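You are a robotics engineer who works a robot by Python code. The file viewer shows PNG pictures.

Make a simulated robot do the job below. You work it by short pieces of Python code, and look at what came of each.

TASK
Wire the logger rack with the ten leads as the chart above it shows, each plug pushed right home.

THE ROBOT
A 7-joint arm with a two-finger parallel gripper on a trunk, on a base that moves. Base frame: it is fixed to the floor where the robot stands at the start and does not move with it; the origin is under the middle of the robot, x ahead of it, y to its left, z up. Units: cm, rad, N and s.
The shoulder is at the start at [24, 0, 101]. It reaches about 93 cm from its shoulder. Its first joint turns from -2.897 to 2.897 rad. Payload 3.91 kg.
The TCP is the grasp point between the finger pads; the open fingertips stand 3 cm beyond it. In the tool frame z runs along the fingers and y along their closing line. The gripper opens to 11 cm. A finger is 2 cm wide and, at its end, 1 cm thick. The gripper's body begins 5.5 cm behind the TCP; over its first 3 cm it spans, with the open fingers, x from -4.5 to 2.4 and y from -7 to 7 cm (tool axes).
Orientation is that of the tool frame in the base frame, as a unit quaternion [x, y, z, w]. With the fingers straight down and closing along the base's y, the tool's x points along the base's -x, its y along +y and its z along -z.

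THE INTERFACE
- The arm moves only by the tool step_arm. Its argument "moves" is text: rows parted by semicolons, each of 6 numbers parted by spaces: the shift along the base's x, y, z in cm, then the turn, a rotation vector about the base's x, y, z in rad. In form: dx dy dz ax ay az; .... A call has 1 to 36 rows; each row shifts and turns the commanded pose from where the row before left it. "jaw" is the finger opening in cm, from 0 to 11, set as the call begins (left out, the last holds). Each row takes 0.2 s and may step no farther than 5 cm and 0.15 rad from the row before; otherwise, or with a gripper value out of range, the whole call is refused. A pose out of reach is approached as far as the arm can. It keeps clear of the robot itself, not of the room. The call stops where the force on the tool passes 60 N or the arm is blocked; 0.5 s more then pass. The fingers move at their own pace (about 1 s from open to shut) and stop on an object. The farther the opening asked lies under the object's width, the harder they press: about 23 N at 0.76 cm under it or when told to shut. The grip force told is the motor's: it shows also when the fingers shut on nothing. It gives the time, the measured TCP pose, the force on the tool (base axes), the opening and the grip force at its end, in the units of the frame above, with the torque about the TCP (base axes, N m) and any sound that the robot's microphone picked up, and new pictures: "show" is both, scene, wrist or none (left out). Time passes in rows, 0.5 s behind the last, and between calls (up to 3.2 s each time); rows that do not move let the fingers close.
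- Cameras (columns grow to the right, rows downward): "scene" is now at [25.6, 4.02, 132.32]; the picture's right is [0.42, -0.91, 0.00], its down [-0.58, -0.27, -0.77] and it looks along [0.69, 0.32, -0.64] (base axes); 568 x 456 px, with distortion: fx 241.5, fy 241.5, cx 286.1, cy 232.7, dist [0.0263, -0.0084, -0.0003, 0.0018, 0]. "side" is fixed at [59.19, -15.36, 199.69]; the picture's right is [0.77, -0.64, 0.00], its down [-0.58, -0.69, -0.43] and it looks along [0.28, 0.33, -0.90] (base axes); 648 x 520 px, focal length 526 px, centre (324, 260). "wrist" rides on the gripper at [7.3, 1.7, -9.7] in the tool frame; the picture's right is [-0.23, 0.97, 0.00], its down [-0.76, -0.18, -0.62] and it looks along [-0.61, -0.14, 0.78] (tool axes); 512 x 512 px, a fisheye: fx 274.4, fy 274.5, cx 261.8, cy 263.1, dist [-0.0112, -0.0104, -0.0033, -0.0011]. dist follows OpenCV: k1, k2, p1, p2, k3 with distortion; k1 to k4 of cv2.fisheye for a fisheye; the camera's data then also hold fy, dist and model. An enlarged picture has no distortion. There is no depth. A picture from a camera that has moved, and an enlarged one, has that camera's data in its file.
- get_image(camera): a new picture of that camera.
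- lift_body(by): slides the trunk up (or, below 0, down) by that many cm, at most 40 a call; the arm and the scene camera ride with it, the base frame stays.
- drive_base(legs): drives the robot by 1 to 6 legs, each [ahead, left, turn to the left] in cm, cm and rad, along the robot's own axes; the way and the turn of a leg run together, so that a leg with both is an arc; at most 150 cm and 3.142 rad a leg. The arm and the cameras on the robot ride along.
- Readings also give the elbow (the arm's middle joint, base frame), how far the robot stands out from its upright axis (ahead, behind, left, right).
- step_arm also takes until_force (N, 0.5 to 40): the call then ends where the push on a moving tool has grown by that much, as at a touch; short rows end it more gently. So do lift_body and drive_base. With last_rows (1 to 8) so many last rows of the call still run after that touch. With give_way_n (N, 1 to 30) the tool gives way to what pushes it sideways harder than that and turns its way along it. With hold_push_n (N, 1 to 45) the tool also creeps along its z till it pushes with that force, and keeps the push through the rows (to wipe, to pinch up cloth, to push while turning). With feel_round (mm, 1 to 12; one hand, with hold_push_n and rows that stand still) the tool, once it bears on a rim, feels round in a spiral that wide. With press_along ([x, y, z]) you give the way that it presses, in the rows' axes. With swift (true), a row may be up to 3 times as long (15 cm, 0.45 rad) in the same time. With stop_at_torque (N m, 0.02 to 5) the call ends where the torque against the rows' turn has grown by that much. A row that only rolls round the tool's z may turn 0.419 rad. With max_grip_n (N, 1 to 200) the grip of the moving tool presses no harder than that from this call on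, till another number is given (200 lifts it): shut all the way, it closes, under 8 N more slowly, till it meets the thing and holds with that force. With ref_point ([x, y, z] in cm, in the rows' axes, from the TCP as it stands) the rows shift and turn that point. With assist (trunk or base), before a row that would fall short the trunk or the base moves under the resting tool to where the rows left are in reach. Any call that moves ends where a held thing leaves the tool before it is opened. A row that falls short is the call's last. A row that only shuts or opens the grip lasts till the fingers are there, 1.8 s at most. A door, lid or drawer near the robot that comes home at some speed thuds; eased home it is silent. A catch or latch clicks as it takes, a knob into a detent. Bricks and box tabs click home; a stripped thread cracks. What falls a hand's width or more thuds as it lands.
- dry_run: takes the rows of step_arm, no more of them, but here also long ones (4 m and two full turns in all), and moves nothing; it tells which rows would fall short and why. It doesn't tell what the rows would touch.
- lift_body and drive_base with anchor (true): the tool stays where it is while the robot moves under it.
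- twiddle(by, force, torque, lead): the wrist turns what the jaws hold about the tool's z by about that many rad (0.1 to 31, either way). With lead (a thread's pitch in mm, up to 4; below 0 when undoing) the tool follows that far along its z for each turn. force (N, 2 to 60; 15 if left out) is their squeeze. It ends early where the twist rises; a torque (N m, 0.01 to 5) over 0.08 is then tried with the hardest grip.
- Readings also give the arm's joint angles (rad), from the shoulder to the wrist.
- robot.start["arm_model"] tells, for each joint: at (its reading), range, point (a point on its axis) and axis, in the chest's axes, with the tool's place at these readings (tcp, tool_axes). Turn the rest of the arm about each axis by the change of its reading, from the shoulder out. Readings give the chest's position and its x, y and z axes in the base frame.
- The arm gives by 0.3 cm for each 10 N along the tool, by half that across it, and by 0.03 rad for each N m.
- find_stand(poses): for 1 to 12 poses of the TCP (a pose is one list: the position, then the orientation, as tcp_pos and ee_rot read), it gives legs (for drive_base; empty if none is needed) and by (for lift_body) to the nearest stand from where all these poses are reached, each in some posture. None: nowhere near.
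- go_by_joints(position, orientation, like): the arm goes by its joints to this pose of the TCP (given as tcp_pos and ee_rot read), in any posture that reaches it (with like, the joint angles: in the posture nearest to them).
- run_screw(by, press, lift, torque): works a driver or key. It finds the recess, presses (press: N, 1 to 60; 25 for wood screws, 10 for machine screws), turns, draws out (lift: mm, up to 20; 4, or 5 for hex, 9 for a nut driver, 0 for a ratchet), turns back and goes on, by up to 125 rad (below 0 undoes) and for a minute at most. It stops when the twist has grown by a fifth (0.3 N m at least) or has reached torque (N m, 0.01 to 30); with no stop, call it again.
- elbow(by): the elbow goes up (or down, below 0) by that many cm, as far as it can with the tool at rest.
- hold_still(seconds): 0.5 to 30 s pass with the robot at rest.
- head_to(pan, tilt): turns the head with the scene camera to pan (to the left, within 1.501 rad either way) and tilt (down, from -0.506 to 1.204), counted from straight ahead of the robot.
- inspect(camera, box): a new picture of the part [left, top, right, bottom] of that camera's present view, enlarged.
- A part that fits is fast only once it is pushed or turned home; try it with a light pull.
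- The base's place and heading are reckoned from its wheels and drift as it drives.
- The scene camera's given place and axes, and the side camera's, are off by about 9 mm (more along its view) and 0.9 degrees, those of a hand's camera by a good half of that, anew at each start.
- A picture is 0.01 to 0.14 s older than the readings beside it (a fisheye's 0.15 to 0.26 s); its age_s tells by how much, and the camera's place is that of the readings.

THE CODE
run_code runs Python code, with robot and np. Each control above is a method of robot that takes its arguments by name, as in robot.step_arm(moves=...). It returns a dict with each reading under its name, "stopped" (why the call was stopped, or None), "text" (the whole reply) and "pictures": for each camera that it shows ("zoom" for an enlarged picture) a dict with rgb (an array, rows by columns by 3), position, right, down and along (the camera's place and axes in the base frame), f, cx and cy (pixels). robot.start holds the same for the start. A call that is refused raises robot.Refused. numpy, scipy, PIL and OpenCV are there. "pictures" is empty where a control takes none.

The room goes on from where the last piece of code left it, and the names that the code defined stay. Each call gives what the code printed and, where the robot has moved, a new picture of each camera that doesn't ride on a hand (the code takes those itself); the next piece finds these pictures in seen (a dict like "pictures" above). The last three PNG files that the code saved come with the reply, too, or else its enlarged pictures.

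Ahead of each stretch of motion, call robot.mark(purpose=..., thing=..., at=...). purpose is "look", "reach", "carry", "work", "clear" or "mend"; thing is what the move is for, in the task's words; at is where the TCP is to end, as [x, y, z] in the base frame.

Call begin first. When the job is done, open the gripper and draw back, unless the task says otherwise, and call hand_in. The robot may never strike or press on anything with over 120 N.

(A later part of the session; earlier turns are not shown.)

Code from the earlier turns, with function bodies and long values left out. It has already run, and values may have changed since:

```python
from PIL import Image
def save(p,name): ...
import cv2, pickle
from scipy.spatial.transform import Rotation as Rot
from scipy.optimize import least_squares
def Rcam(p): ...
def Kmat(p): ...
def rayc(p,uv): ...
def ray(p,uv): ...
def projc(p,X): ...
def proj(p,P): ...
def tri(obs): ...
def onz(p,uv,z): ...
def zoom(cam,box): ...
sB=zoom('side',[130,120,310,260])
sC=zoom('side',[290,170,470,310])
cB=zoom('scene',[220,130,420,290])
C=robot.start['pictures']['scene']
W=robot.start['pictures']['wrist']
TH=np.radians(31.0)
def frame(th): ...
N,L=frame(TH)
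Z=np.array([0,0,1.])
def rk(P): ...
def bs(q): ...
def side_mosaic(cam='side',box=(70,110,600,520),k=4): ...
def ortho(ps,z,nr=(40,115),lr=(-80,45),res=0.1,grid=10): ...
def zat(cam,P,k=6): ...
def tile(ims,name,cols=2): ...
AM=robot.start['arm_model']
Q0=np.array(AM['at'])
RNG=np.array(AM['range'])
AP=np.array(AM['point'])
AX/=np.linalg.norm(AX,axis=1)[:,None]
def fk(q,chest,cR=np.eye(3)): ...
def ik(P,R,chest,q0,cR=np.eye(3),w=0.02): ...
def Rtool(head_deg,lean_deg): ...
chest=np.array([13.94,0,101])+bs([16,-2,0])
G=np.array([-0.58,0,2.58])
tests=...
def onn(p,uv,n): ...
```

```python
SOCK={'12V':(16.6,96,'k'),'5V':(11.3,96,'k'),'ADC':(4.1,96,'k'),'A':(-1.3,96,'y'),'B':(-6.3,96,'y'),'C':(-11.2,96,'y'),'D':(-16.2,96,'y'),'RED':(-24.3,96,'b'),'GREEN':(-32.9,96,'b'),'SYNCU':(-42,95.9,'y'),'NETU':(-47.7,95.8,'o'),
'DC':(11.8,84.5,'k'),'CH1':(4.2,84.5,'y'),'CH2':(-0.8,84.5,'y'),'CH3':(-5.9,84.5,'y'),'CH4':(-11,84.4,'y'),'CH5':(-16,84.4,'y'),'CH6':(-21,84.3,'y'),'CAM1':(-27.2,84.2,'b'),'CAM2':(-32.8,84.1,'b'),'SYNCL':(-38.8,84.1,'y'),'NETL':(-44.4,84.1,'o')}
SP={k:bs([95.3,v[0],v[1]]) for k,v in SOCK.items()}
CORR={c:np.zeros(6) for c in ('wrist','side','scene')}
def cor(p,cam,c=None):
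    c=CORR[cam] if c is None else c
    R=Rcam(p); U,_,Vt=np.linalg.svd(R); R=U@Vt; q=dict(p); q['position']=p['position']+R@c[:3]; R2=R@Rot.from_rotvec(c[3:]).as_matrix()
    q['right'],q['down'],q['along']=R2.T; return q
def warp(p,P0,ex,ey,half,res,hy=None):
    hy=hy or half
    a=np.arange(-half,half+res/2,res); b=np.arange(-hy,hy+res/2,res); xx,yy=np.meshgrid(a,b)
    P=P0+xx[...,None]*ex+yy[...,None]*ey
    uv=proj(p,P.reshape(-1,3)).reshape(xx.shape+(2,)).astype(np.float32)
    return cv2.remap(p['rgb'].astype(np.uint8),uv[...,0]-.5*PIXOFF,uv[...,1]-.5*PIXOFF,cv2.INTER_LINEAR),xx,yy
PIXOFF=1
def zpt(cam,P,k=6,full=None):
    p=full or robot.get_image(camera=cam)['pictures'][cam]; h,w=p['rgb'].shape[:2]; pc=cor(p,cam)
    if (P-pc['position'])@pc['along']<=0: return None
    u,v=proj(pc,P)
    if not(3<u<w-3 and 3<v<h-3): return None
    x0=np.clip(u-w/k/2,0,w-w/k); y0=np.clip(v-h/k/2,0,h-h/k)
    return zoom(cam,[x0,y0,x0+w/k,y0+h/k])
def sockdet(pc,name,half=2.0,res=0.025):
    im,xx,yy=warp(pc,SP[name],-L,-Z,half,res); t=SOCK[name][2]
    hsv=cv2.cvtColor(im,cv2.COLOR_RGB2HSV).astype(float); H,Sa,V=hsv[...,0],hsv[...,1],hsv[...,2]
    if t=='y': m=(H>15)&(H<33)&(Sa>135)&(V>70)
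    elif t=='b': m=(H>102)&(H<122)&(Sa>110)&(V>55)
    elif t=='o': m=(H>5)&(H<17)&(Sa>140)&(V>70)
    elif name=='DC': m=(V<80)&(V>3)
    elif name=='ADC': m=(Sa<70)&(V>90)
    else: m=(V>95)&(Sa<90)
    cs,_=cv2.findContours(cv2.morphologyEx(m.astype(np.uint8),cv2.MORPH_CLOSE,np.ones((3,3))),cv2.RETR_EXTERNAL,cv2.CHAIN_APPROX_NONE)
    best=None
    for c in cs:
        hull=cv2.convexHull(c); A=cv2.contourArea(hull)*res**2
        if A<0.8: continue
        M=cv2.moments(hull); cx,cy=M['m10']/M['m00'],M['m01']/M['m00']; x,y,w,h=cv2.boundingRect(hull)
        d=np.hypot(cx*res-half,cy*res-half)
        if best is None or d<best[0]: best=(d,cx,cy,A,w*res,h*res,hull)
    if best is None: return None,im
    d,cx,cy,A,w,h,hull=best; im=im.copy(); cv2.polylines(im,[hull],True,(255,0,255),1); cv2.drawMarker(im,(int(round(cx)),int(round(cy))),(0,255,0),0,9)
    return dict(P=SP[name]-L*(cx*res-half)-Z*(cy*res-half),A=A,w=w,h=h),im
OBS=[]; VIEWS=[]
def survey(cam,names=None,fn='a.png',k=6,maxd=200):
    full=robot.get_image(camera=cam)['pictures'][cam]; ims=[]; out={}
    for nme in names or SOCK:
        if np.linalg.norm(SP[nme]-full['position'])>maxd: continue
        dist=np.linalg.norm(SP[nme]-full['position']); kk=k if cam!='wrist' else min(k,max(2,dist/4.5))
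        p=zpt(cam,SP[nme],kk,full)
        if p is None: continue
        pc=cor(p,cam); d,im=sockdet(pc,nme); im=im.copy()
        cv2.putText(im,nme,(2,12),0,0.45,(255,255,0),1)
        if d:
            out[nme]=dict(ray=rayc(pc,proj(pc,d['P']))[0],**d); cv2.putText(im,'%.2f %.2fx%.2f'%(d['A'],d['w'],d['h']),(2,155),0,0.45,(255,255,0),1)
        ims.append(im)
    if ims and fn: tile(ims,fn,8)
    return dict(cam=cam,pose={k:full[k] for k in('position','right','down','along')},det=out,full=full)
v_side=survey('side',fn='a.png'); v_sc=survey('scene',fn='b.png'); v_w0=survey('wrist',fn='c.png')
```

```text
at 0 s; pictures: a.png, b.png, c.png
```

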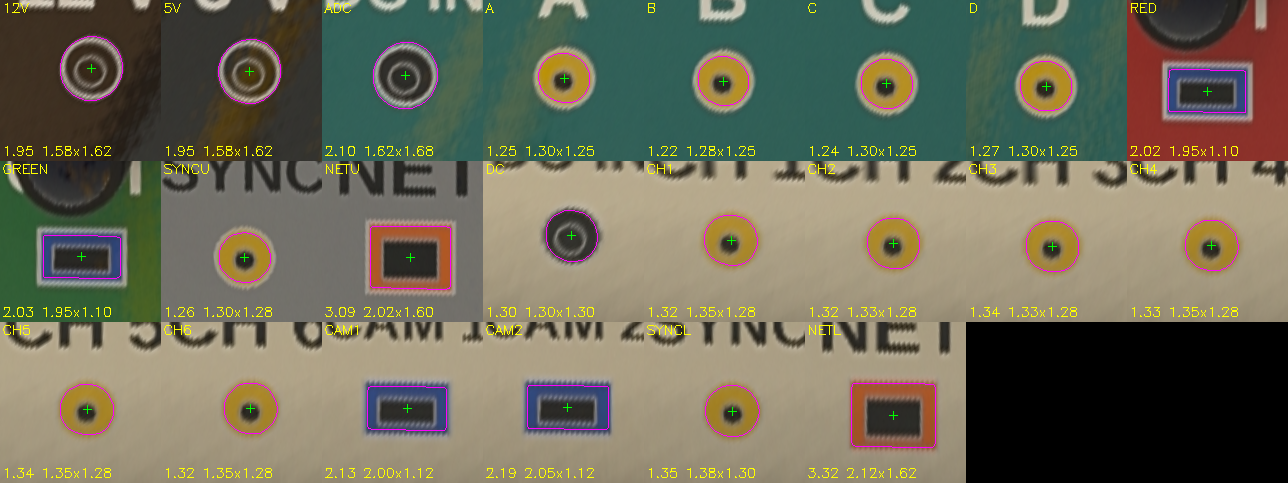

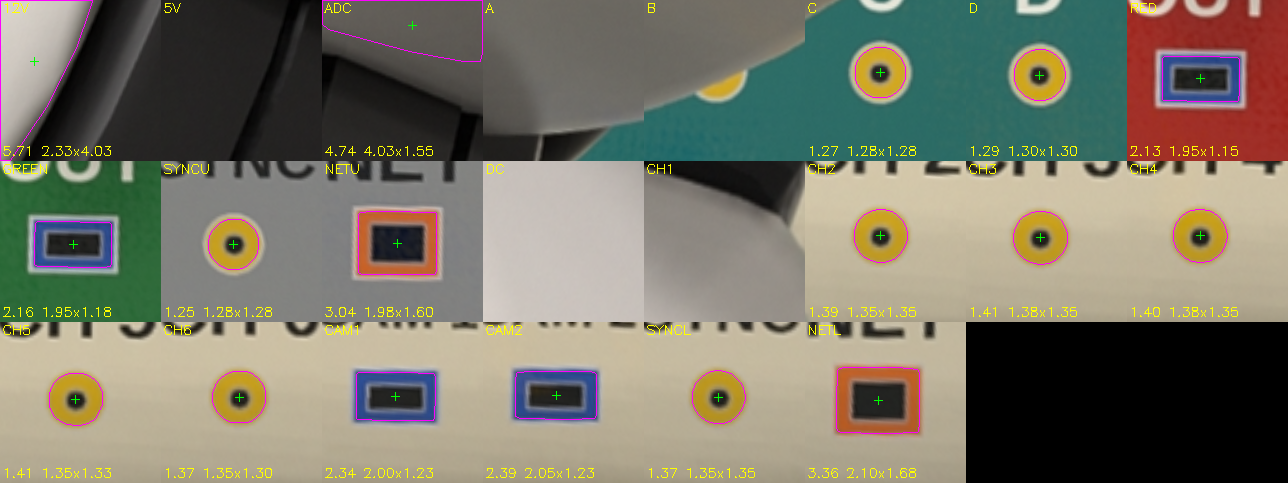

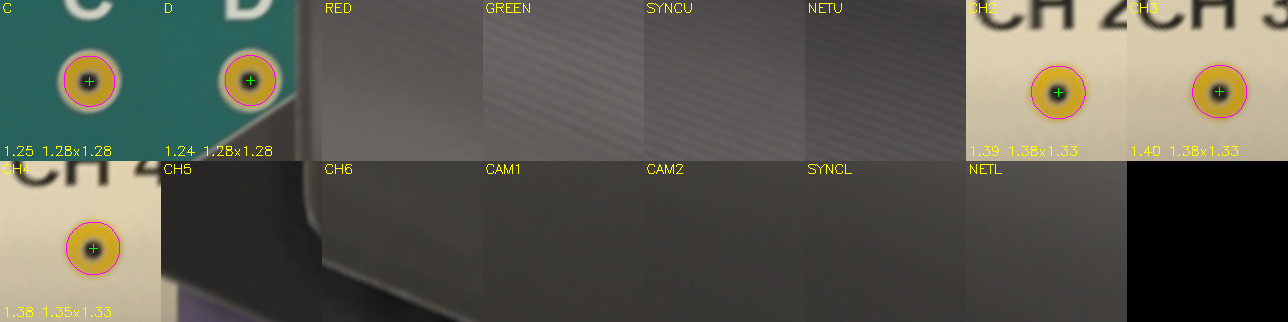

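```python
from scipy.interpolate import PchipInterpolator, CubicSpline
def okdet(n,d):
    t=SOCK[n][2]; ex={'y':(1.32,1.3),'b':(2.0,1.17),'o':(2.05,1.63),'k':(1.33,1.33) if n=='DC' else (1.6,1.62)}[t]
    fill=d['A']/(d['w']*d['h'])
    return abs(d['w']-ex[0])<0.11 and abs(d['h']-ex[1])<0.11 and (abs(fill-0.76)<0.035 if t in 'yk' else fill>0.9)
def addview(v,drop=()):
    v['det']={n:d for n,d in v['det'].items() if okdet(n,d) and n not in drop}; VIEWS.append(v); print(v['cam'],list(v['det']))
for v in (v_side,v_sc,v_w0): addview(v)
LAST=robot.start
CMD=dict(P=np.array(robot.start['tcp_pos'],float),R=Rot.from_quat(robot.start['ee_rot']).as_matrix())
def meas(r=None):
    r=r or LAST; return np.array(r['tcp_pos'],float),Rot.from_quat(r['ee_rot']).as_matrix()
def hl(R,near=0):
    y=R[:,1]; h=np.degrees(np.arctan2(y[0],-y[1])-TH); h=(h-near+180)%360-180+near
    f=np.array([np.cos(TH+np.radians(h)),np.sin(TH+np.radians(h)),0]); return h,np.degrees(np.arctan2(R[:,2]@f,-R[2,2]))
HEAD=[149.0]
def state():   # grasp point in rack axes, heading, lean (commanded)
    h,a=hl(CMD['R'],HEAD[0]); return np.r_[rk(CMD['P']+CMD['R']@G),h,a]
def pose(s):
    R=Rtool(s[3],s[4]); return bs(s[:3])-R@G,R
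def plan(wps,v=3.5,w=0.13,s0=None,ease=True):
    W_=np.array([state() if s0 is None else s0]+[list(x) for x in wps],float)
    d=np.maximum(np.linalg.norm(np.diff(W_[:,:3],axis=0),axis=1)/v,np.radians(np.linalg.norm(np.diff(W_[:,3:],axis=0),axis=1))/w)
    t=np.r_[0,np.cumsum(np.maximum(d,1e-3))]; f=PchipInterpolator(t,W_) if len(W_)>2 else (lambda x:W_[0]+np.outer(np.atleast_1d(x)/t[-1],W_[1]-W_[0]))
    tt=np.linspace(0,t[-1],400); Ss=f(tt); Ps=[pose(s) for s in Ss]
    c=np.r_[0,np.cumsum([max(np.linalg.norm(b[0]-a[0])/v,Rot.from_matrix(b[1]@a[1].T).magnitude()/w,1e-9) for a,b in zip(Ps[:-1],Ps[1:])])]
    n=int(np.ceil(c[-1]+(1.6 if ease else 0))); n=max(n,1); sp=np.ones(n)
    if ease and n>=4: sp[0]=.5; sp[-1]=.3; sp[-2]=.65
    u=np.cumsum(sp)/sp.sum()*c[-1]
    return f(np.interp(u,c,tt))
def rows_of(poses,P=None,R=None):
    P=CMD['P'] if P is None else P; R=CMD['R'] if R is None else R; out=[]
    for p,r in poses:
        out.append(np.r_[p-P,Rot.from_matrix(r@R.T).as_rotvec()]); P,R=p,r
    return out
def txt(rows): return '; '.join(' '.join('%.5f'%x for x in r) for r in rows)
def report(r):
    P,R=meas(r); h,a=hl(R,HEAD[0]); F=rk(np.array(r['contact_force']))
    print('t %.1f'%r['t'],'G',rk(P+R@G).round(2),'h %.1f lean %.1f'%(h,a),'err',rk(P-CMD['P']).round(2),'F',F.round(1),'M',rk(np.array(r['moment'])).round(2),'w',r['width'],'gf',r['grasp_force'],'elb',rk(np.array(r['elbow'])).round(0),'q',np.array(r['joint angles']).round(2),'stop',r['stopped'])
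    for ln in r['text'].split('\n'):
        if not any(ln.startswith(k) for k in ('t:','tcp_pos','ee_rot','contact_force','moment','width','grasp_force','joint angles','elbow','trunk','robot x','stands out','chest','head pan')): print('  >',ln)
def run(Ss,**kw):
    global LAST
    poses=[pose(s) for s in Ss]
    while poses:
        ch,poses=poses[:36],poses[36:]
        r=robot.step_arm(moves=txt(rows_of(ch)),**kw); LAST=r
        if r['stopped']:
            CMD['P'],CMD['R']=meas(r); HEAD[0]=hl(CMD['R'],HEAD[0])[0]; report(r); return r
        CMD['P'],CMD['R']=ch[-1]
    HEAD[0]=Ss[-1][3]; report(r); return r
def dry(Ss):
    poses=[pose(s) for s in Ss]
    if len(poses)>36: poses=[poses[int(i)] for i in np.linspace(0,len(poses)-1,36)]
    r=robot.dry_run(moves=txt(rows_of(poses))); print(r['text']); return r
def mark(purpose,thing,s): robot.mark(purpose=purpose,thing=thing,at=[round(float(x),1) for x in pose(s)[0]])
print(state())
path=plan([[55,-26,110,235,5],[72,-20,100,325,28],[82.5,-13.5,89,388,45]])
print(len(path)); r=dry(path); print(r.keys())
```

```text
side ['12V', '5V', 'ADC', 'A', 'B', 'C', 'D', 'RED', 'GREEN', 'SYNCU', 'NETU', 'DC', 'CH1', 'CH2', 'CH3', 'CH4', 'CH5', 'CH6', 'CAM1', 'CAM2', 'SYNCL', 'NETL']
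scene ['C', 'D', 'RED', 'GREEN', 'SYNCU', 'NETU', 'CH2', 'CH3', 'CH4', 'CH5', 'CH6', 'CAM1', 'CAM2', 'SYNCL', 'NETL']
wrist ['C', 'D', 'CH2', 'CH3', 'CH4']
[ 37.952 -30.48  113.5   149.      0.   ]
35
every row is in reach
dict_keys(['stopped', 'text', 'every row is in reach', 'pictures'])
at 0 s; pictures: scene, side
```

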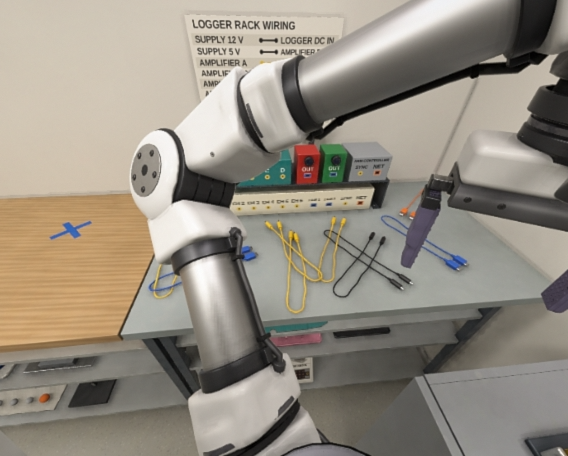

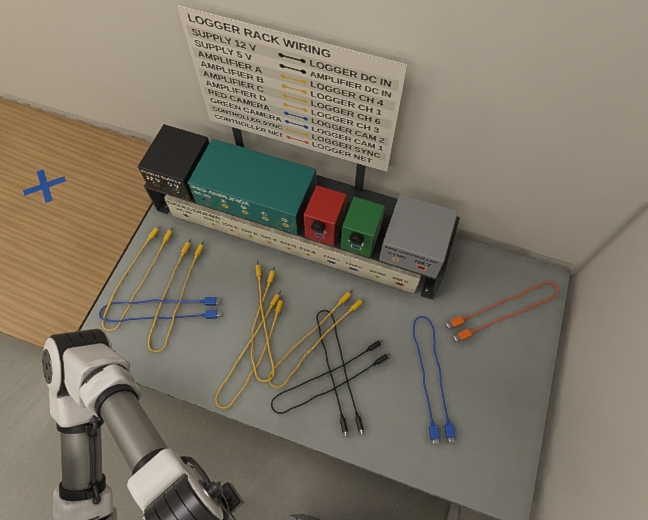

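```python
mark('reach','yellow lead, first plug',[88,-10.6,81.7,28,45])
r=run(path[:13],jaw=2.6); print(r['text'])
v1=survey('wrist',fn='a.png'); addview(v1); save(v1['full'],'b.png')
```

```text
t 3.1 G [ 56.04 -25.62 109.54] h 240.2 lean 5.6 err [ 0.06  0.08 -0.14] F [ 0.1 -0.8  0.4] M [ 0.03 -0.01  0.02] w 2.56 gf 0.1 elb [ 46.   7. 118.] q [-1.27  2.    1.01  1.82  0.9   1.87  0.74] stop None
  > joints allow a turn about the tool's z of: [2.269, -0.175]
t: 3.1
tcp_pos: [61.25, 6.58, 112.16]
ee_rot: [0.714, -0.699, 0.033, 0.036]
contact_force: [0.5, -0.6, 0.4]
moment: [0.03, 0.01, 0.02]
width: 2.56
grasp_force: 0.1
joint angles: [-1.274, 2.004, 1.014, 1.819, 0.899, 1.873, 0.74]
elbow: [36.08, 29.46, 117.99]
joints allow a turn about the tool's z of: [2.269, -0.175]
trunk travel left (down, up): [-52.5, 15.7]
robot x, y, heading: [-0.29, -0.18, 0.002]
stands out: [67.1, 34.0, 37.0, 34.0]
chest position: [13.94, -0.04, 100.97]
chest axes: [[1.0, 0.0, 0.0], [0.0, 1.0, 0.0002], [0.0, -0.0002, 1.0]]
head pan, tilt: [0.438, 0.696]
wrist ['GREEN', 'SYNCU', 'NETU', 'CH5', 'CH6', 'CAM1', 'CAM2', 'SYNCL', 'NETL']
at 3 s; pictures: scene, side, a.png, b.png
```

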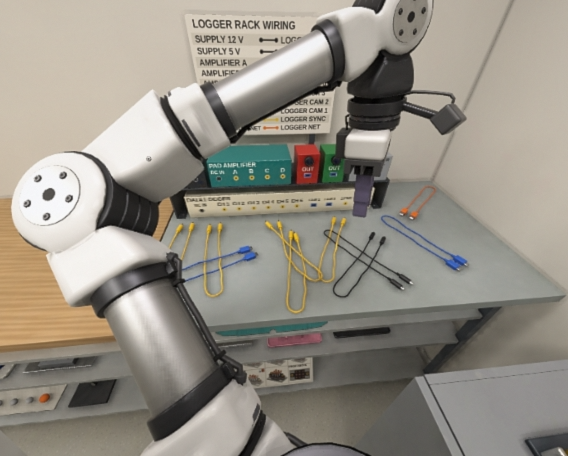

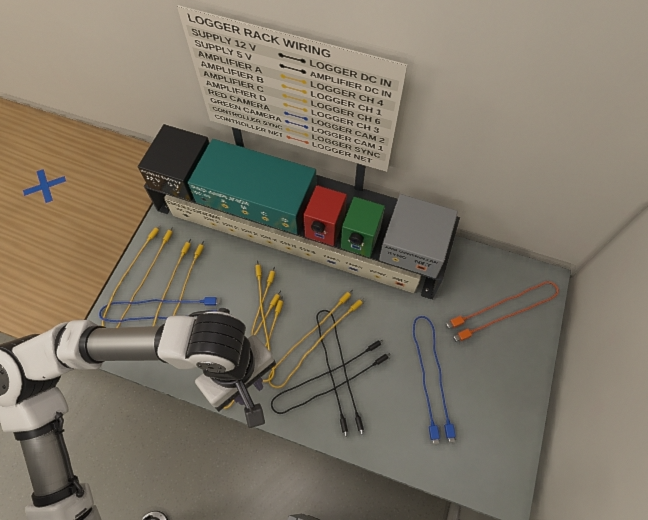

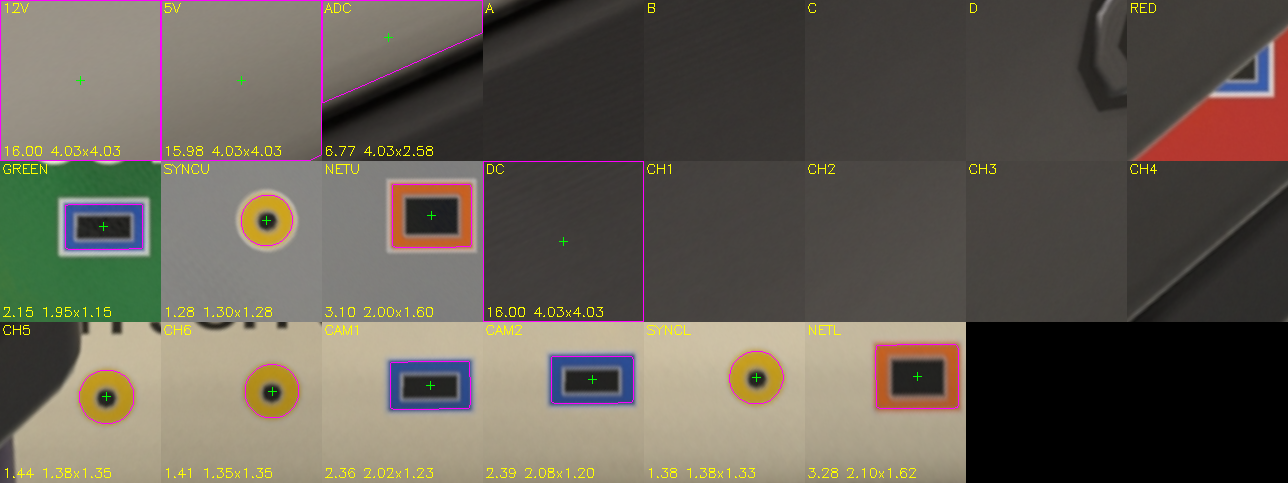

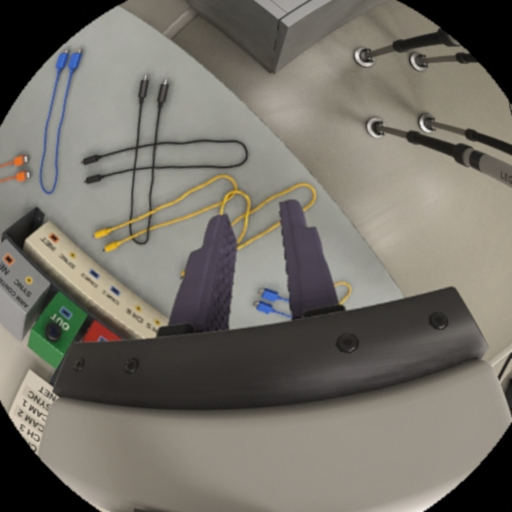

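```python
v=survey('scene',fn=None); addview(v)
p=zoom('scene',[310,60,490,230]); P,R=meas()
im,xx,yy=warp(p,P+R@np.array([3,0,-7]),R[:,0],R[:,2],12,0.03); im=im.copy()
for x in range(-8,15,2):
    for z in range(-18,5,2):
        cv2.drawMarker(im,(int((x-3+12)/.03),int((z+7+12)/.03)),(255,0,0) if (x and z) else (0,255,0),0,5)
Image.fromarray(im).save('a.png'); save(p,'b.png')
print((p['position']-P)@R)
f=v1['full']; print((f['position']-P)@R, R.T@Rcam(f))
R0=Rot.from_quat(robot.start['ee_rot']).as_matrix(); print((W['position']-robot.start['tcp_pos'])@R0, R0.T@Rcam(W))
```

```text
scene ['ADC', 'A', 'B', 'C', 'D', 'RED', 'GREEN', 'DC', 'CH1', 'CH2', 'CH3', 'CH4', 'CH5', 'CH6', 'CAM1', 'CAM2', 'SYNCL']
[  3.777  35.812 -19.687]
[ 7.395  1.57  -9.859] [[-0.226 -0.761 -0.608]
 [ 0.974 -0.177 -0.141]
 [-0.    -0.624  0.782]]
[ 7.21  1.8  -9.6 ] [[-0.226 -0.761 -0.608]
 [ 0.974 -0.176 -0.141]
 [ 0.    -0.624  0.781]]
at 3 s; pictures: a.png, b.png
```

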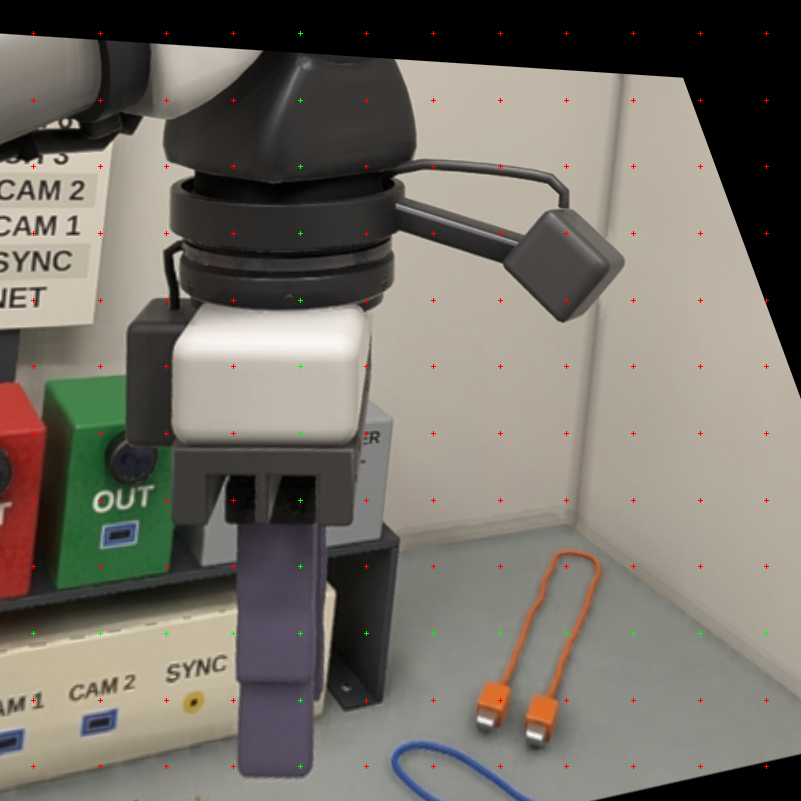

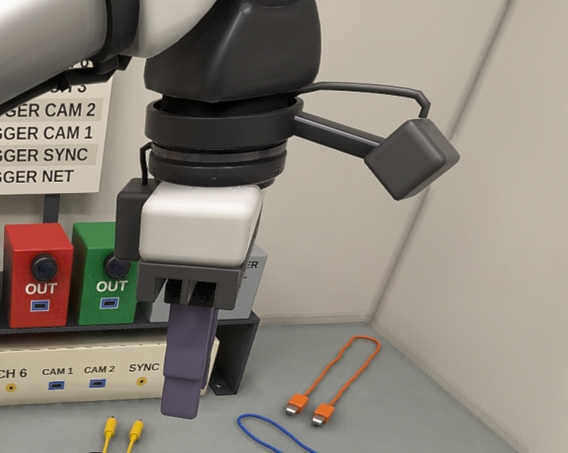

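```python
zc=np.array([-0.6077,-0.1411,0.7815]); zc/=np.linalg.norm(zc); xc=np.cross([0,0,1.],zc); xc/=np.linalg.norm(xc); xc*=np.sign(xc[1]); RM=np.stack([xc,np.cross(zc,xc),zc],1); TM=np.array([7.3,1.7,-9.7])
def tool_of(p):
    U,_,Vt=np.linalg.svd(Rcam(p)); R=U@Vt@RM.T; return p['position']-R@TM,R
def meas(r=None):
    return tool_of(robot.get_image(camera='wrist')['pictures']['wrist'])
print(RM, tool_of(W))
def report(r):
    P,R=meas(); h,a=hl(R,HEAD[0]); F=rk(np.array(r['contact_force']))
    print('t %.1f'%r['t'],'G',rk(P+R@G).round(2),'h %.1f lean %.1f'%(h,a),'err',rk(P-CMD['P']).round(2),rk(Rot.from_matrix(R@CMD['R'].T).as_rotvec()).round(3),'F',F.round(1),'M',rk(np.array(r['moment'])).round(2),'w',r['width'],'gf',r['grasp_force'],'elb',rk(np.array(r['elbow'])).round(0),'q',np.array(r['joint angles']).round(2),'stop',r['stopped'])
    for ln in r['text'].split('\n'):
        if not any(ln.startswith(k) for k in ('t:','tcp_pos','ee_rot','contact_force','moment','width','grasp_force','joint angles','elbow','trunk','robot x','stands out','chest','head pan','joints allow')): print('  >',ln)
report(LAST)
r=run(path[13:26])
v2=survey('wrist',fn='a.png'); addview(v2); save(v2['full'],'b.png')
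```

```text
[[-0.226 -0.761 -0.608]
 [ 0.974 -0.177 -0.141]
 [-0.    -0.624  0.782]] (array([ 47.74,  -6.48, 115.98]), array([[-1., -0., -0.],
       [-0.,  1., -0.],
       [ 0., -0., -1.]]))
t 3.1 G [ 56.11 -25.75 109.7 ] h 240.2 lean 5.6 err [ 0.13 -0.06  0.03] [0.003 0.005 0.001] F [ 0.1 -0.8  0.4] M [ 0.03 -0.01  0.02] w 2.56 gf 0.1 elb [ 46.   7. 118.] q [-1.27  2.    1.01  1.82  0.9   1.87  0.74] stop None
t 6.1 G [ 73.07 -19.45  98.8 ] h 331.8 lean 29.7 err [-0.14 -0.04 -0.22] [-0.001  0.002 -0.002] F [-0.5  0.2  0.7] M [-0.01 -0.02  0.02] w 2.56 gf 0.0 elb [ 42.  14. 114.] q [-1.54  1.92  1.31  1.94  1.41  1.22 -0.54] stop None
wrist ['A', 'B', 'C', 'D', 'RED', 'CH1', 'CH2', 'CH3', 'CH4', 'CH5', 'CH6', 'CAM1', 'CAM2', 'SYNCL']
at 6 s; pictures: scene, side, a.png, b.png
```

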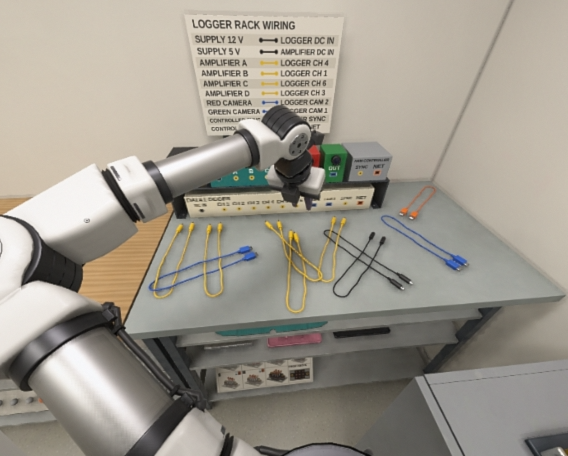

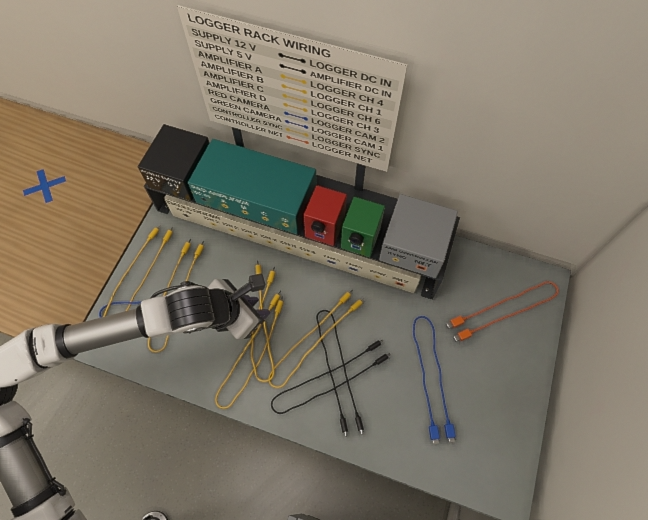

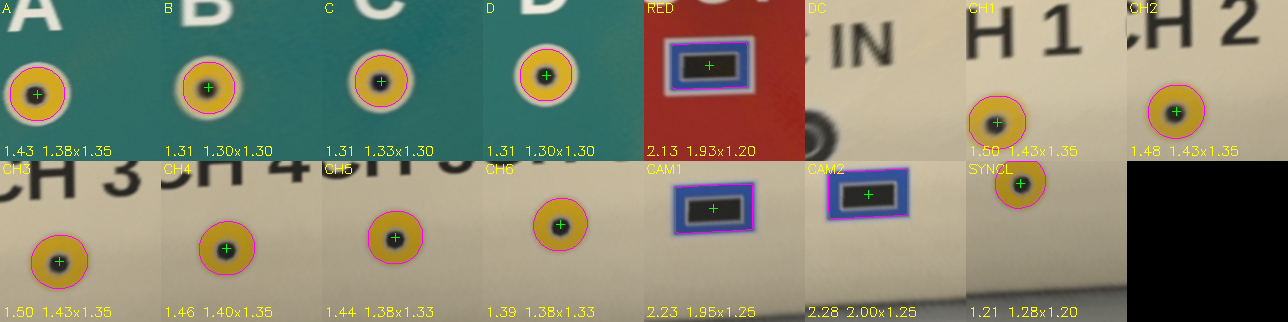

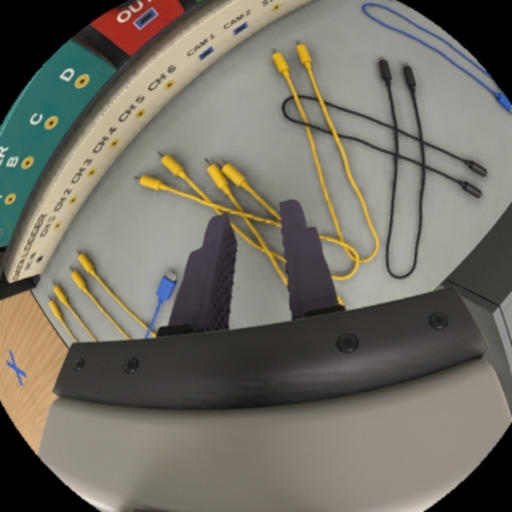

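```python
for n in ('SYNCL','CH1'): v2['det'].pop(n,None)
NAMES=list(SOCK); UP=np.array([SOCK[n][1]>90 for n in NAMES])
BA={'x':None}
def ba(views=None,verbose=True,sp=0.04,sr=0.0015):
    views=views or VIEWS; nS=len(NAMES); wv=[i for i,v in enumerate(views) if v['cam']=='wrist']
    def unpack(x):
        c={'wrist':x[0:6],'side':x[6:12],'scene':x[12:18]}; th,nL,nU,zL,zU=x[18:23]; s=x[23:23+3*nS].reshape(nS,3); d=x[23+3*nS:].reshape(-1,6)
        n_,l_=frame(th); P=(np.where(UP,nU,nL)+s[:,0])[:,None]*n_+s[:,1:2]*l_+(np.where(UP,zU,zL)+s[:,2])[:,None]*Z
        return c,P,s,d
    pre=[]
    for v in views:
        U,_,Vt=np.linalg.svd(Rcam(v['pose'])); pre.append((U@Vt,v['pose']['position'],[NAMES.index(n) for n in v['det']],np.array([d['ray'] for d in v['det'].values()]).reshape(-1,3)))
    def res(x,full=False):
        c,P,s,d=unpack(x); out=[]; per=[]
        for i,v in enumerate(views):
            R,t,idx,rays=pre[i]; cc=c[v['cam']]+(d[wv.index(i)] if i in wv else 0)
            X=(P[idx]-(t+R@cc[:3]))@(R@Rot.from_rotvec(cc[3:]).as_matrix()); e=np.cross(X,rays); dist=np.linalg.norm(X,axis=1)[:,None]
            out.append((e/(0.012+0.0002*dist)).ravel()); per.append(np.linalg.norm(e,axis=1))
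        if full: return per
        out+=[c['wrist']/np.r_[[.4]*3,[.007]*3],c['side']/np.r_[[.8]*3,[.012]*3],c['scene']/np.r_[[.8]*3,[.012]*3],s[:,0]/np.where(UP,.05,.01),s[:,2]/np.where(UP,.03,.01),(d/np.r_[[sp]*3,[sr]*3]).ravel(),(s[:,1]-[SOCK[n][0] for n in NAMES])/50]
        return np.concatenate(out)
    x0=np.r_[np.zeros(18),TH,95.3,95.3,84.3,96,np.array([[0,SOCK[n][0],0] for n in NAMES]).ravel(),np.zeros(6*len(wv))]
    if BA['x'] is not None: x0[:23+3*nS]=BA['x'][:23+3*nS]
    s_=least_squares(res,x0,loss='soft_l1',f_scale=2,x_scale='jac'); BA['x']=s_.x; c,P,s,d=unpack(s_.x)
    sd=np.sqrt(np.diag(np.linalg.pinv(s_.jac.T@s_.jac)))
    for k in c: CORR[k]=c[k].copy()
    for n,p in zip(NAMES,P): SP[n]=p
    if verbose:
        for k in c: print(k,c[k][:3].round(2),c[k][3:].round(4))
        print('sd wrist',sd[:6].round(4),'plane th %.2f nL %.2f nU %.2f zL %.2f zU %.2f'%(np.degrees(s_.x[18]),*s_.x[19:23]),sd[18:23].round(3))
        print('rms',[round(float(np.sqrt(np.mean(e**2))),3) for e in res(s_.x,True) if len(e)]); print('view dev',np.abs(d[:,:3]).max(1).round(2),np.abs(d[:,3:]).max(1).round(4))
        print({n:rk(SP[n]).round(2).tolist() for n in NAMES})
ba()
```

```text
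wrist [ 0.09 -0.13  0.28] [-0.    -0.001  0.002]
side [ 0.63 -0.12 -1.17] [-0.001 -0.001 -0.016]
scene [ 0.06  1.07 -0.44] [ 0.008  0.007 -0.014]
sd wrist [0.111 0.173 0.281 0.002 0.002 0.004] plane th 31.59 nL 95.30 nU 95.28 zL 83.95 zU 95.72 [0.005 0.262 0.27  0.391 0.358]
rms [0.009, 0.02, 0.024, 0.015, 0.021, 0.007]
view dev [0.02 0.07 0.03] [0.002 0.002 0.024]
{'12V': [95.11, 16.59, 95.72], '5V': [95.16, 11.26, 95.72], 'ADC': [95.23, 4.06, 95.72], 'A': [95.29, -1.37, 95.71], 'B': [95.34, -6.39, 95.71], 'C': [95.4, -11.41, 95.72], 'D': [95.45, -16.43, 95.72], 'RED': [95.53, -24.66, 95.73], 'GREEN': [95.64, -33.39, 95.73], 'SYNCU': [95.73, -42.63, 95.73], 'NETU': [95.79, -48.51, 95.73], 'DC': [95.19, 11.7, 83.95], 'CH1': [95.26, 4.02, 83.95], 'CH2': [95.32, -1.1, 83.95], 'CH3': [95.37, -6.22, 83.95], 'CH4': [95.42, -11.34, 83.95], 'CH5': [95.48, -16.47, 83.95], 'CH6': [95.53, -21.6, 83.95], 'CAM1': [95.59, -27.76, 83.95], 'CAM2': [95.65, -33.43, 83.95], 'SYNCL': [95.71, -39.58, 83.95], 'NETL': [95.77, -45.23, 83.95]}
at 6 s; pictures: none, as the robot has not moved
```

```python
BA['x']=None; ba(sp=0.005,sr=0.0001)
ba()
```

```text
wrist [ 0.86  0.51 -0.25] [ 0.007 -0.004 -0.007]
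side [ 0.59  0.96 -1.43] [ 0.008 -0.005 -0.043]
scene [ 1.17  1.83 -0.85] [ 0.021 -0.006 -0.03 ]
sd wrist [0.088 0.108 0.126 0.001 0.002 0.002] plane th 33.26 nL 93.80 nU 93.67 zL 85.02 zU 96.65 [0.003 0.147 0.155 0.201 0.179]
rms [0.031, 0.025, 0.111, 0.095, 0.025, 0.032]
view dev [0. 0. 0.] [0. 0. 0.]
{'12V': [93.08, 16.6, 96.65], '5V': [93.29, 11.33, 96.65], 'ADC': [93.56, 4.2, 96.64], 'A': [93.76, -1.15, 96.63], 'B': [93.97, -6.12, 96.63], 'C': [94.18, -11.1, 96.64], 'D': [94.39, -16.06, 96.63], 'RED': [94.71, -24.22, 96.66], 'GREEN': [95.06, -32.86, 96.69], 'SYNCU': [95.43, -42.07, 96.69], 'NETU': [95.64, -47.96, 96.68], 'DC': [93.41, 11.67, 85.02], 'CH1': [93.71, 4.1, 85.02], 'CH2': [93.91, -0.96, 85.02], 'CH3': [94.11, -6.01, 85.02], 'CH4': [94.31, -11.06, 85.02], 'CH5': [94.52, -16.15, 85.03], 'CH6': [94.72, -21.22, 85.03], 'CAM1': [94.96, -27.33, 85.02], 'CAM2': [95.18, -32.96, 85.02], 'SYNCL': [95.41, -39.09, 85.01], 'NETL': [95.63, -44.72, 85.01]}
wrist [ 0.09 -0.13  0.28] [-0.    -0.001  0.002]
side [ 0.63 -0.12 -1.17] [-0.001 -0.001 -0.016]
scene [ 0.06  1.07 -0.44] [ 0.008  0.007 -0.014]
sd wrist [0.111 0.173 0.281 0.002 0.002 0.004] plane th 31.59 nL 95.30 nU 95.28 zL 83.95 zU 95.72 [0.005 0.262 0.27  0.391 0.358]
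rms [0.009, 0.02, 0.024, 0.015, 0.021, 0.007]
view dev [0.02 0.07 0.03] [0.002 0.002 0.024]
{'12V': [95.11, 16.59, 95.72], '5V': [95.16, 11.26, 95.72], 'ADC': [95.23, 4.06, 95.72], 'A': [95.29, -1.37, 95.71], 'B': [95.34, -6.39, 95.71], 'C': [95.4, -11.41, 95.72], 'D': [95.45, -16.43, 95.72], 'RED': [95.53, -24.66, 95.73], 'GREEN': [95.64, -33.39, 95.73], 'SYNCU': [95.73, -42.63, 95.73], 'NETU': [95.79, -48.51, 95.73], 'DC': [95.19, 11.7, 83.95], 'CH1': [95.26, 4.02, 83.95], 'CH2': [95.32, -1.1, 83.95], 'CH3': [95.37, -6.22, 83.95], 'CH4': [95.42, -11.34, 83.95], 'CH5': [95.48, -16.47, 83.95], 'CH6': [95.53, -21.6, 83.95], 'CAM1': [95.59, -27.76, 83.95], 'CAM2': [95.65, -33.43, 83.95], 'SYNCL': [95.71, -39.58, 83.95], 'NETL': [95.77, -45.23, 83.95]}
at 6 s; pictures: none, as the robot has not moved
```

```python
full=robot.get_image(camera='wrist')['pictures']['wrist']
print({k:v for k,v in full.items() if k!='rgb'})
for n in ('A','CH4','CAM1'):
    p=zpt('wrist',SP[n],4,full); print({k:v for k,v in p.items() if k!='rgb'})
c0=np.zeros(6)
ims=[]
for n in ('B','D','CH3','CH6','CAM1'):
    p=zpt('wrist',SP[n],4,full)
    ims+= [warp(p,SP[n],-L,-Z,2.5,.025)[0],warp(full,SP[n],-L,-Z,2.5,.025)[0]]
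tile(ims,'a.png',4)
print(BA['x'][-6:]); print(LAST['text'])
```

```text
{'position': array([ 73.48,  19.32, 113.37]), 'right': array([-0.149, -0.983, -0.111]), 'down': array([-0.978,  0.13 ,  0.164]), 'along': array([-0.147,  0.132, -0.98 ]), 'f': 274.4, 'cx': 261.8, 'cy': 263.1, 'fy': 274.5, 'dist': array([-0.011, -0.01 , -0.003, -0.001]), 'model': 'fisheye', 'age_s': 0.177}
{'position': array([ 73.48,  19.32, 113.37]), 'right': array([-0.149, -0.983, -0.111]), 'down': array([-0.978,  0.13 ,  0.164]), 'along': array([-0.147,  0.132, -0.98 ]), 'f': 398.5, 'cx': 723.9, 'cy': 445.9, 'age_s': 0.177}
{'position': array([ 73.48,  19.32, 113.37]), 'right': array([-0.149, -0.983, -0.111]), 'down': array([-0.978,  0.13 ,  0.164]), 'along': array([-0.147,  0.132, -0.98 ]), 'f': 509.6, 'cx': 669.1, 'cy': 613.0, 'age_s': 0.177}
{'position': array([ 73.48,  19.32, 113.37]), 'right': array([-0.149, -0.983, -0.111]), 'down': array([-0.978,  0.13 ,  0.164]), 'along': array([-0.147,  0.132, -0.98 ]), 'f': 429.8, 'cx': 401.8, 'cy': 743.3, 'age_s': 0.177}
[ 0.016  0.    -0.034 -0.001 -0.002  0.024]
t: 6.1
tcp_pos: [71.88, 20.96, 101.37]
ee_rot: [0.966, 0.024, 0.256, -0.007]
contact_force: [-0.5, -0.1, 0.7]
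moment: [0.0, -0.02, 0.02]
width: 2.56
grasp_force: 0.0
joint angles: [-1.545, 1.922, 1.314, 1.936, 1.408, 1.22, -0.541]
elbow: [28.33, 33.61, 114.27]
joints allow a turn about the tool's z of: [3.491, -0.698]
trunk travel left (down, up): [-52.5, 15.7]
robot x, y, heading: [-0.29, -0.18, 0.002]
stands out: [75.0, 34.0, 40.8, 34.0]
chest position: [13.95, -0.02, 100.95]
chest axes: [[1.0, 0.0, -0.0001], [0.0, 1.0, -0.0001], [0.0001, 0.0001, 1.0]]
head pan, tilt: [0.438, 0.696]
at 6 s; pictures: a.png
```

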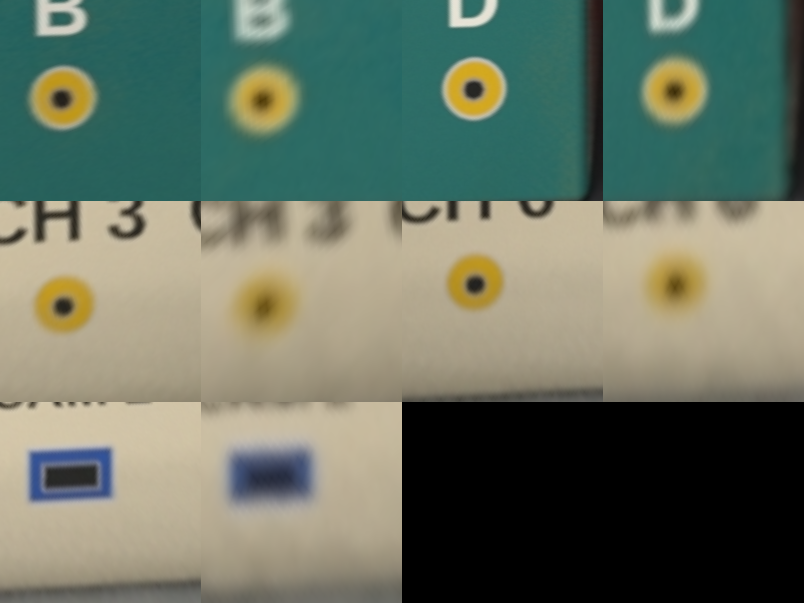

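```python
LAST=robot.hold_still(seconds=0.5); report(LAST)
v2b=survey('wrist',fn='a.png')
VIEWS[:]=[v for v in VIEWS if v is not v1 and v is not v2]
addview(v2b); BA['x']=None; ba()
```

```text
t 6.6 G [ 73.1  -19.32  98.9 ] h 331.7 lean 29.8 err [-0.11  0.09 -0.11] [ 0.002 -0.    -0.004] F [0.3 1.  0.9] M [-0.01  0.01  0.02] w 2.56 gf 0.0 elb [ 42.  14. 114.] q [-1.54  1.92  1.31  1.94  1.41  1.22 -0.54] stop None
  > mean force: [0.16, 0.13, 0.11]
wrist ['A', 'B', 'C', 'D', 'RED', 'DC', 'CH1', 'CH2', 'CH3', 'CH4', 'CH5', 'CH6', 'CAM1', 'SYNCL']
wrist [0.05 0.1  0.04] [-0.001  0.001  0.003]
side [ 0.23 -0.18  0.08] [-0.004 -0.    -0.007]
scene [ 0.    0.22 -0.2 ] [ 0.004  0.011 -0.009]
sd wrist [0.162 0.228 0.316 0.002 0.002 0.004] plane th 31.08 nL 94.53 nU 94.55 zL 85.10 zU 96.63 [0.005 0.337 0.351 0.432 0.392]
rms [0.007, 0.019, 0.003, 0.019, 0.003]
view dev [0. 0.] [0. 0.]
{'12V': [94.53, 15.71, 96.63], '5V': [94.54, 10.49, 96.63], 'ADC': [94.55, 3.43, 96.63], 'A': [94.56, -1.89, 96.63], 'B': [94.56, -6.82, 96.63], 'C': [94.57, -11.75, 96.63], 'D': [94.58, -16.67, 96.64], 'RED': [94.58, -24.72, 96.64], 'GREEN': [94.6, -33.27, 96.63], 'SYNCU': [94.62, -42.3, 96.63], 'NETU': [94.62, -48.05, 96.63], 'DC': [94.52, 10.96, 85.1], 'CH1': [94.53, 3.42, 85.1], 'CH2': [94.53, -1.6, 85.09], 'CH3': [94.54, -6.63, 85.1], 'CH4': [94.55, -11.65, 85.1], 'CH5': [94.55, -16.68, 85.1], 'CH6': [94.56, -21.71, 85.1], 'CAM1': [94.57, -27.75, 85.1], 'CAM2': [94.58, -33.3, 85.09], 'SYNCL': [94.59, -39.31, 85.1], 'NETL': [94.59, -44.84, 85.09]}
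at 7 s; pictures: scene, side, a.png
```

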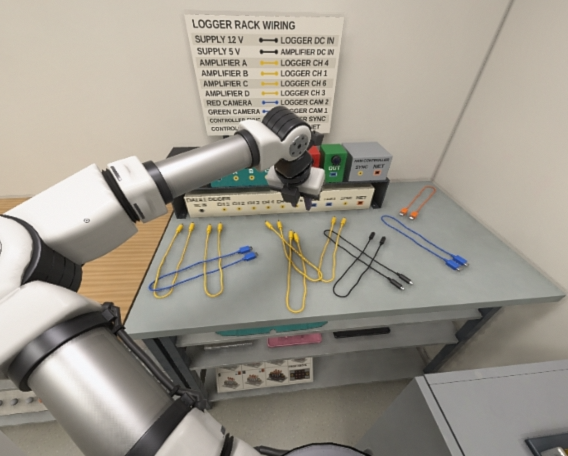

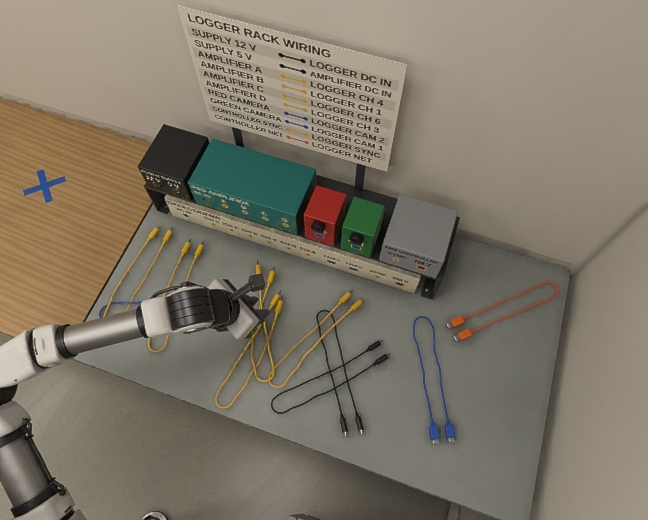

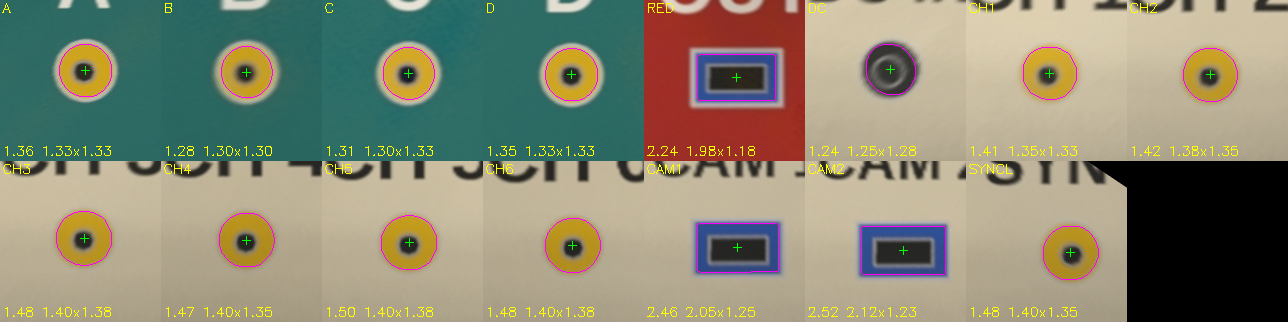

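```python
def go(wps,v=3.5,w=0.13,settle=1,check=True,**kw):
    Ss=list(plan(wps,v,w)); Ss+= [Ss[-1]]*settle
    if check:
        poses=[pose(s) for s in Ss]
        if len(poses)>36: poses=[poses[int(i)] for i in np.linspace(0,len(poses)-1,36)]
        d=robot.dry_run(moves=txt(rows_of(poses)))
        if 'every row is in reach' not in d['text']: print(d['text']); raise RuntimeError('not in reach')
    return run(Ss,**kw)
go([[84,-13,88.5,388,45]],settle=2); HEAD[0]-=360
v3=survey('wrist',fn='a.png',maxd=30); addview(v3); ba(); save(v3['full'],'b.png')
save(zoom('wrist',[170,90,370,290]),'c.png')
```

```text
t 9.1 G [ 84.17 -12.9   88.33] h 388.1 lean 45.0 err [ 0.18  0.1  -0.17] [0.    0.    0.002] F [ 0.8 -1.  -1. ] M [0.03 0.02 0.01] w 2.56 gf 0.1 elb [ 49.   8. 111.] q [-1.27  1.87  1.71  1.8   2.11  1.39 -1.67] stop None
  > mean force: [0.33, 0.05, -0.24]
wrist ['A', 'CH1', 'CH2', 'CH3', 'CH4', 'CH5', 'CH6', 'CAM1']
wrist [0.2  0.08 0.14] [-0.001 -0.001  0.005]
side [0.18 0.08 0.73] [-0.003  0.    -0.007]
scene [0.18 0.24 0.17] [ 0.005  0.011 -0.009]
sd wrist [0.068 0.079 0.225 0.002 0.001 0.003] plane th 31.10 nL 94.32 nU 94.33 zL 85.23 zU 96.69 [0.004 0.117 0.118 0.248 0.232]
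rms [0.007, 0.019, 0.009, 0.019, 0.005, 0.006]
view dev [0.01 0.03 0.03] [0.001 0.002 0.003]
{'12V': [94.3, 15.34, 96.69], '5V': [94.31, 10.15, 96.69], 'ADC': [94.32, 3.14, 96.68], 'A': [94.33, -2.14, 96.69], 'B': [94.34, -7.03, 96.68], 'C': [94.35, -11.93, 96.69], 'D': [94.36, -16.82, 96.69], 'RED': [94.37, -24.81, 96.69], 'GREEN': [94.39, -33.3, 96.68], 'SYNCU': [94.41, -42.27, 96.68], 'NETU': [94.42, -47.98, 96.68], 'DC': [94.3, 10.61, 85.23], 'CH1': [94.31, 3.13, 85.23], 'CH2': [94.32, -1.85, 85.22], 'CH3': [94.33, -6.85, 85.22], 'CH4': [94.34, -11.84, 85.22], 'CH5': [94.35, -16.83, 85.23], 'CH6': [94.36, -21.83, 85.23], 'CAM1': [94.37, -27.82, 85.23], 'CAM2': [94.38, -33.34, 85.22], 'SYNCL': [94.39, -39.31, 85.23], 'NETL': [94.4, -44.79, 85.22]}
at 9 s; pictures: scene, side, a.png, b.png, c.png
```

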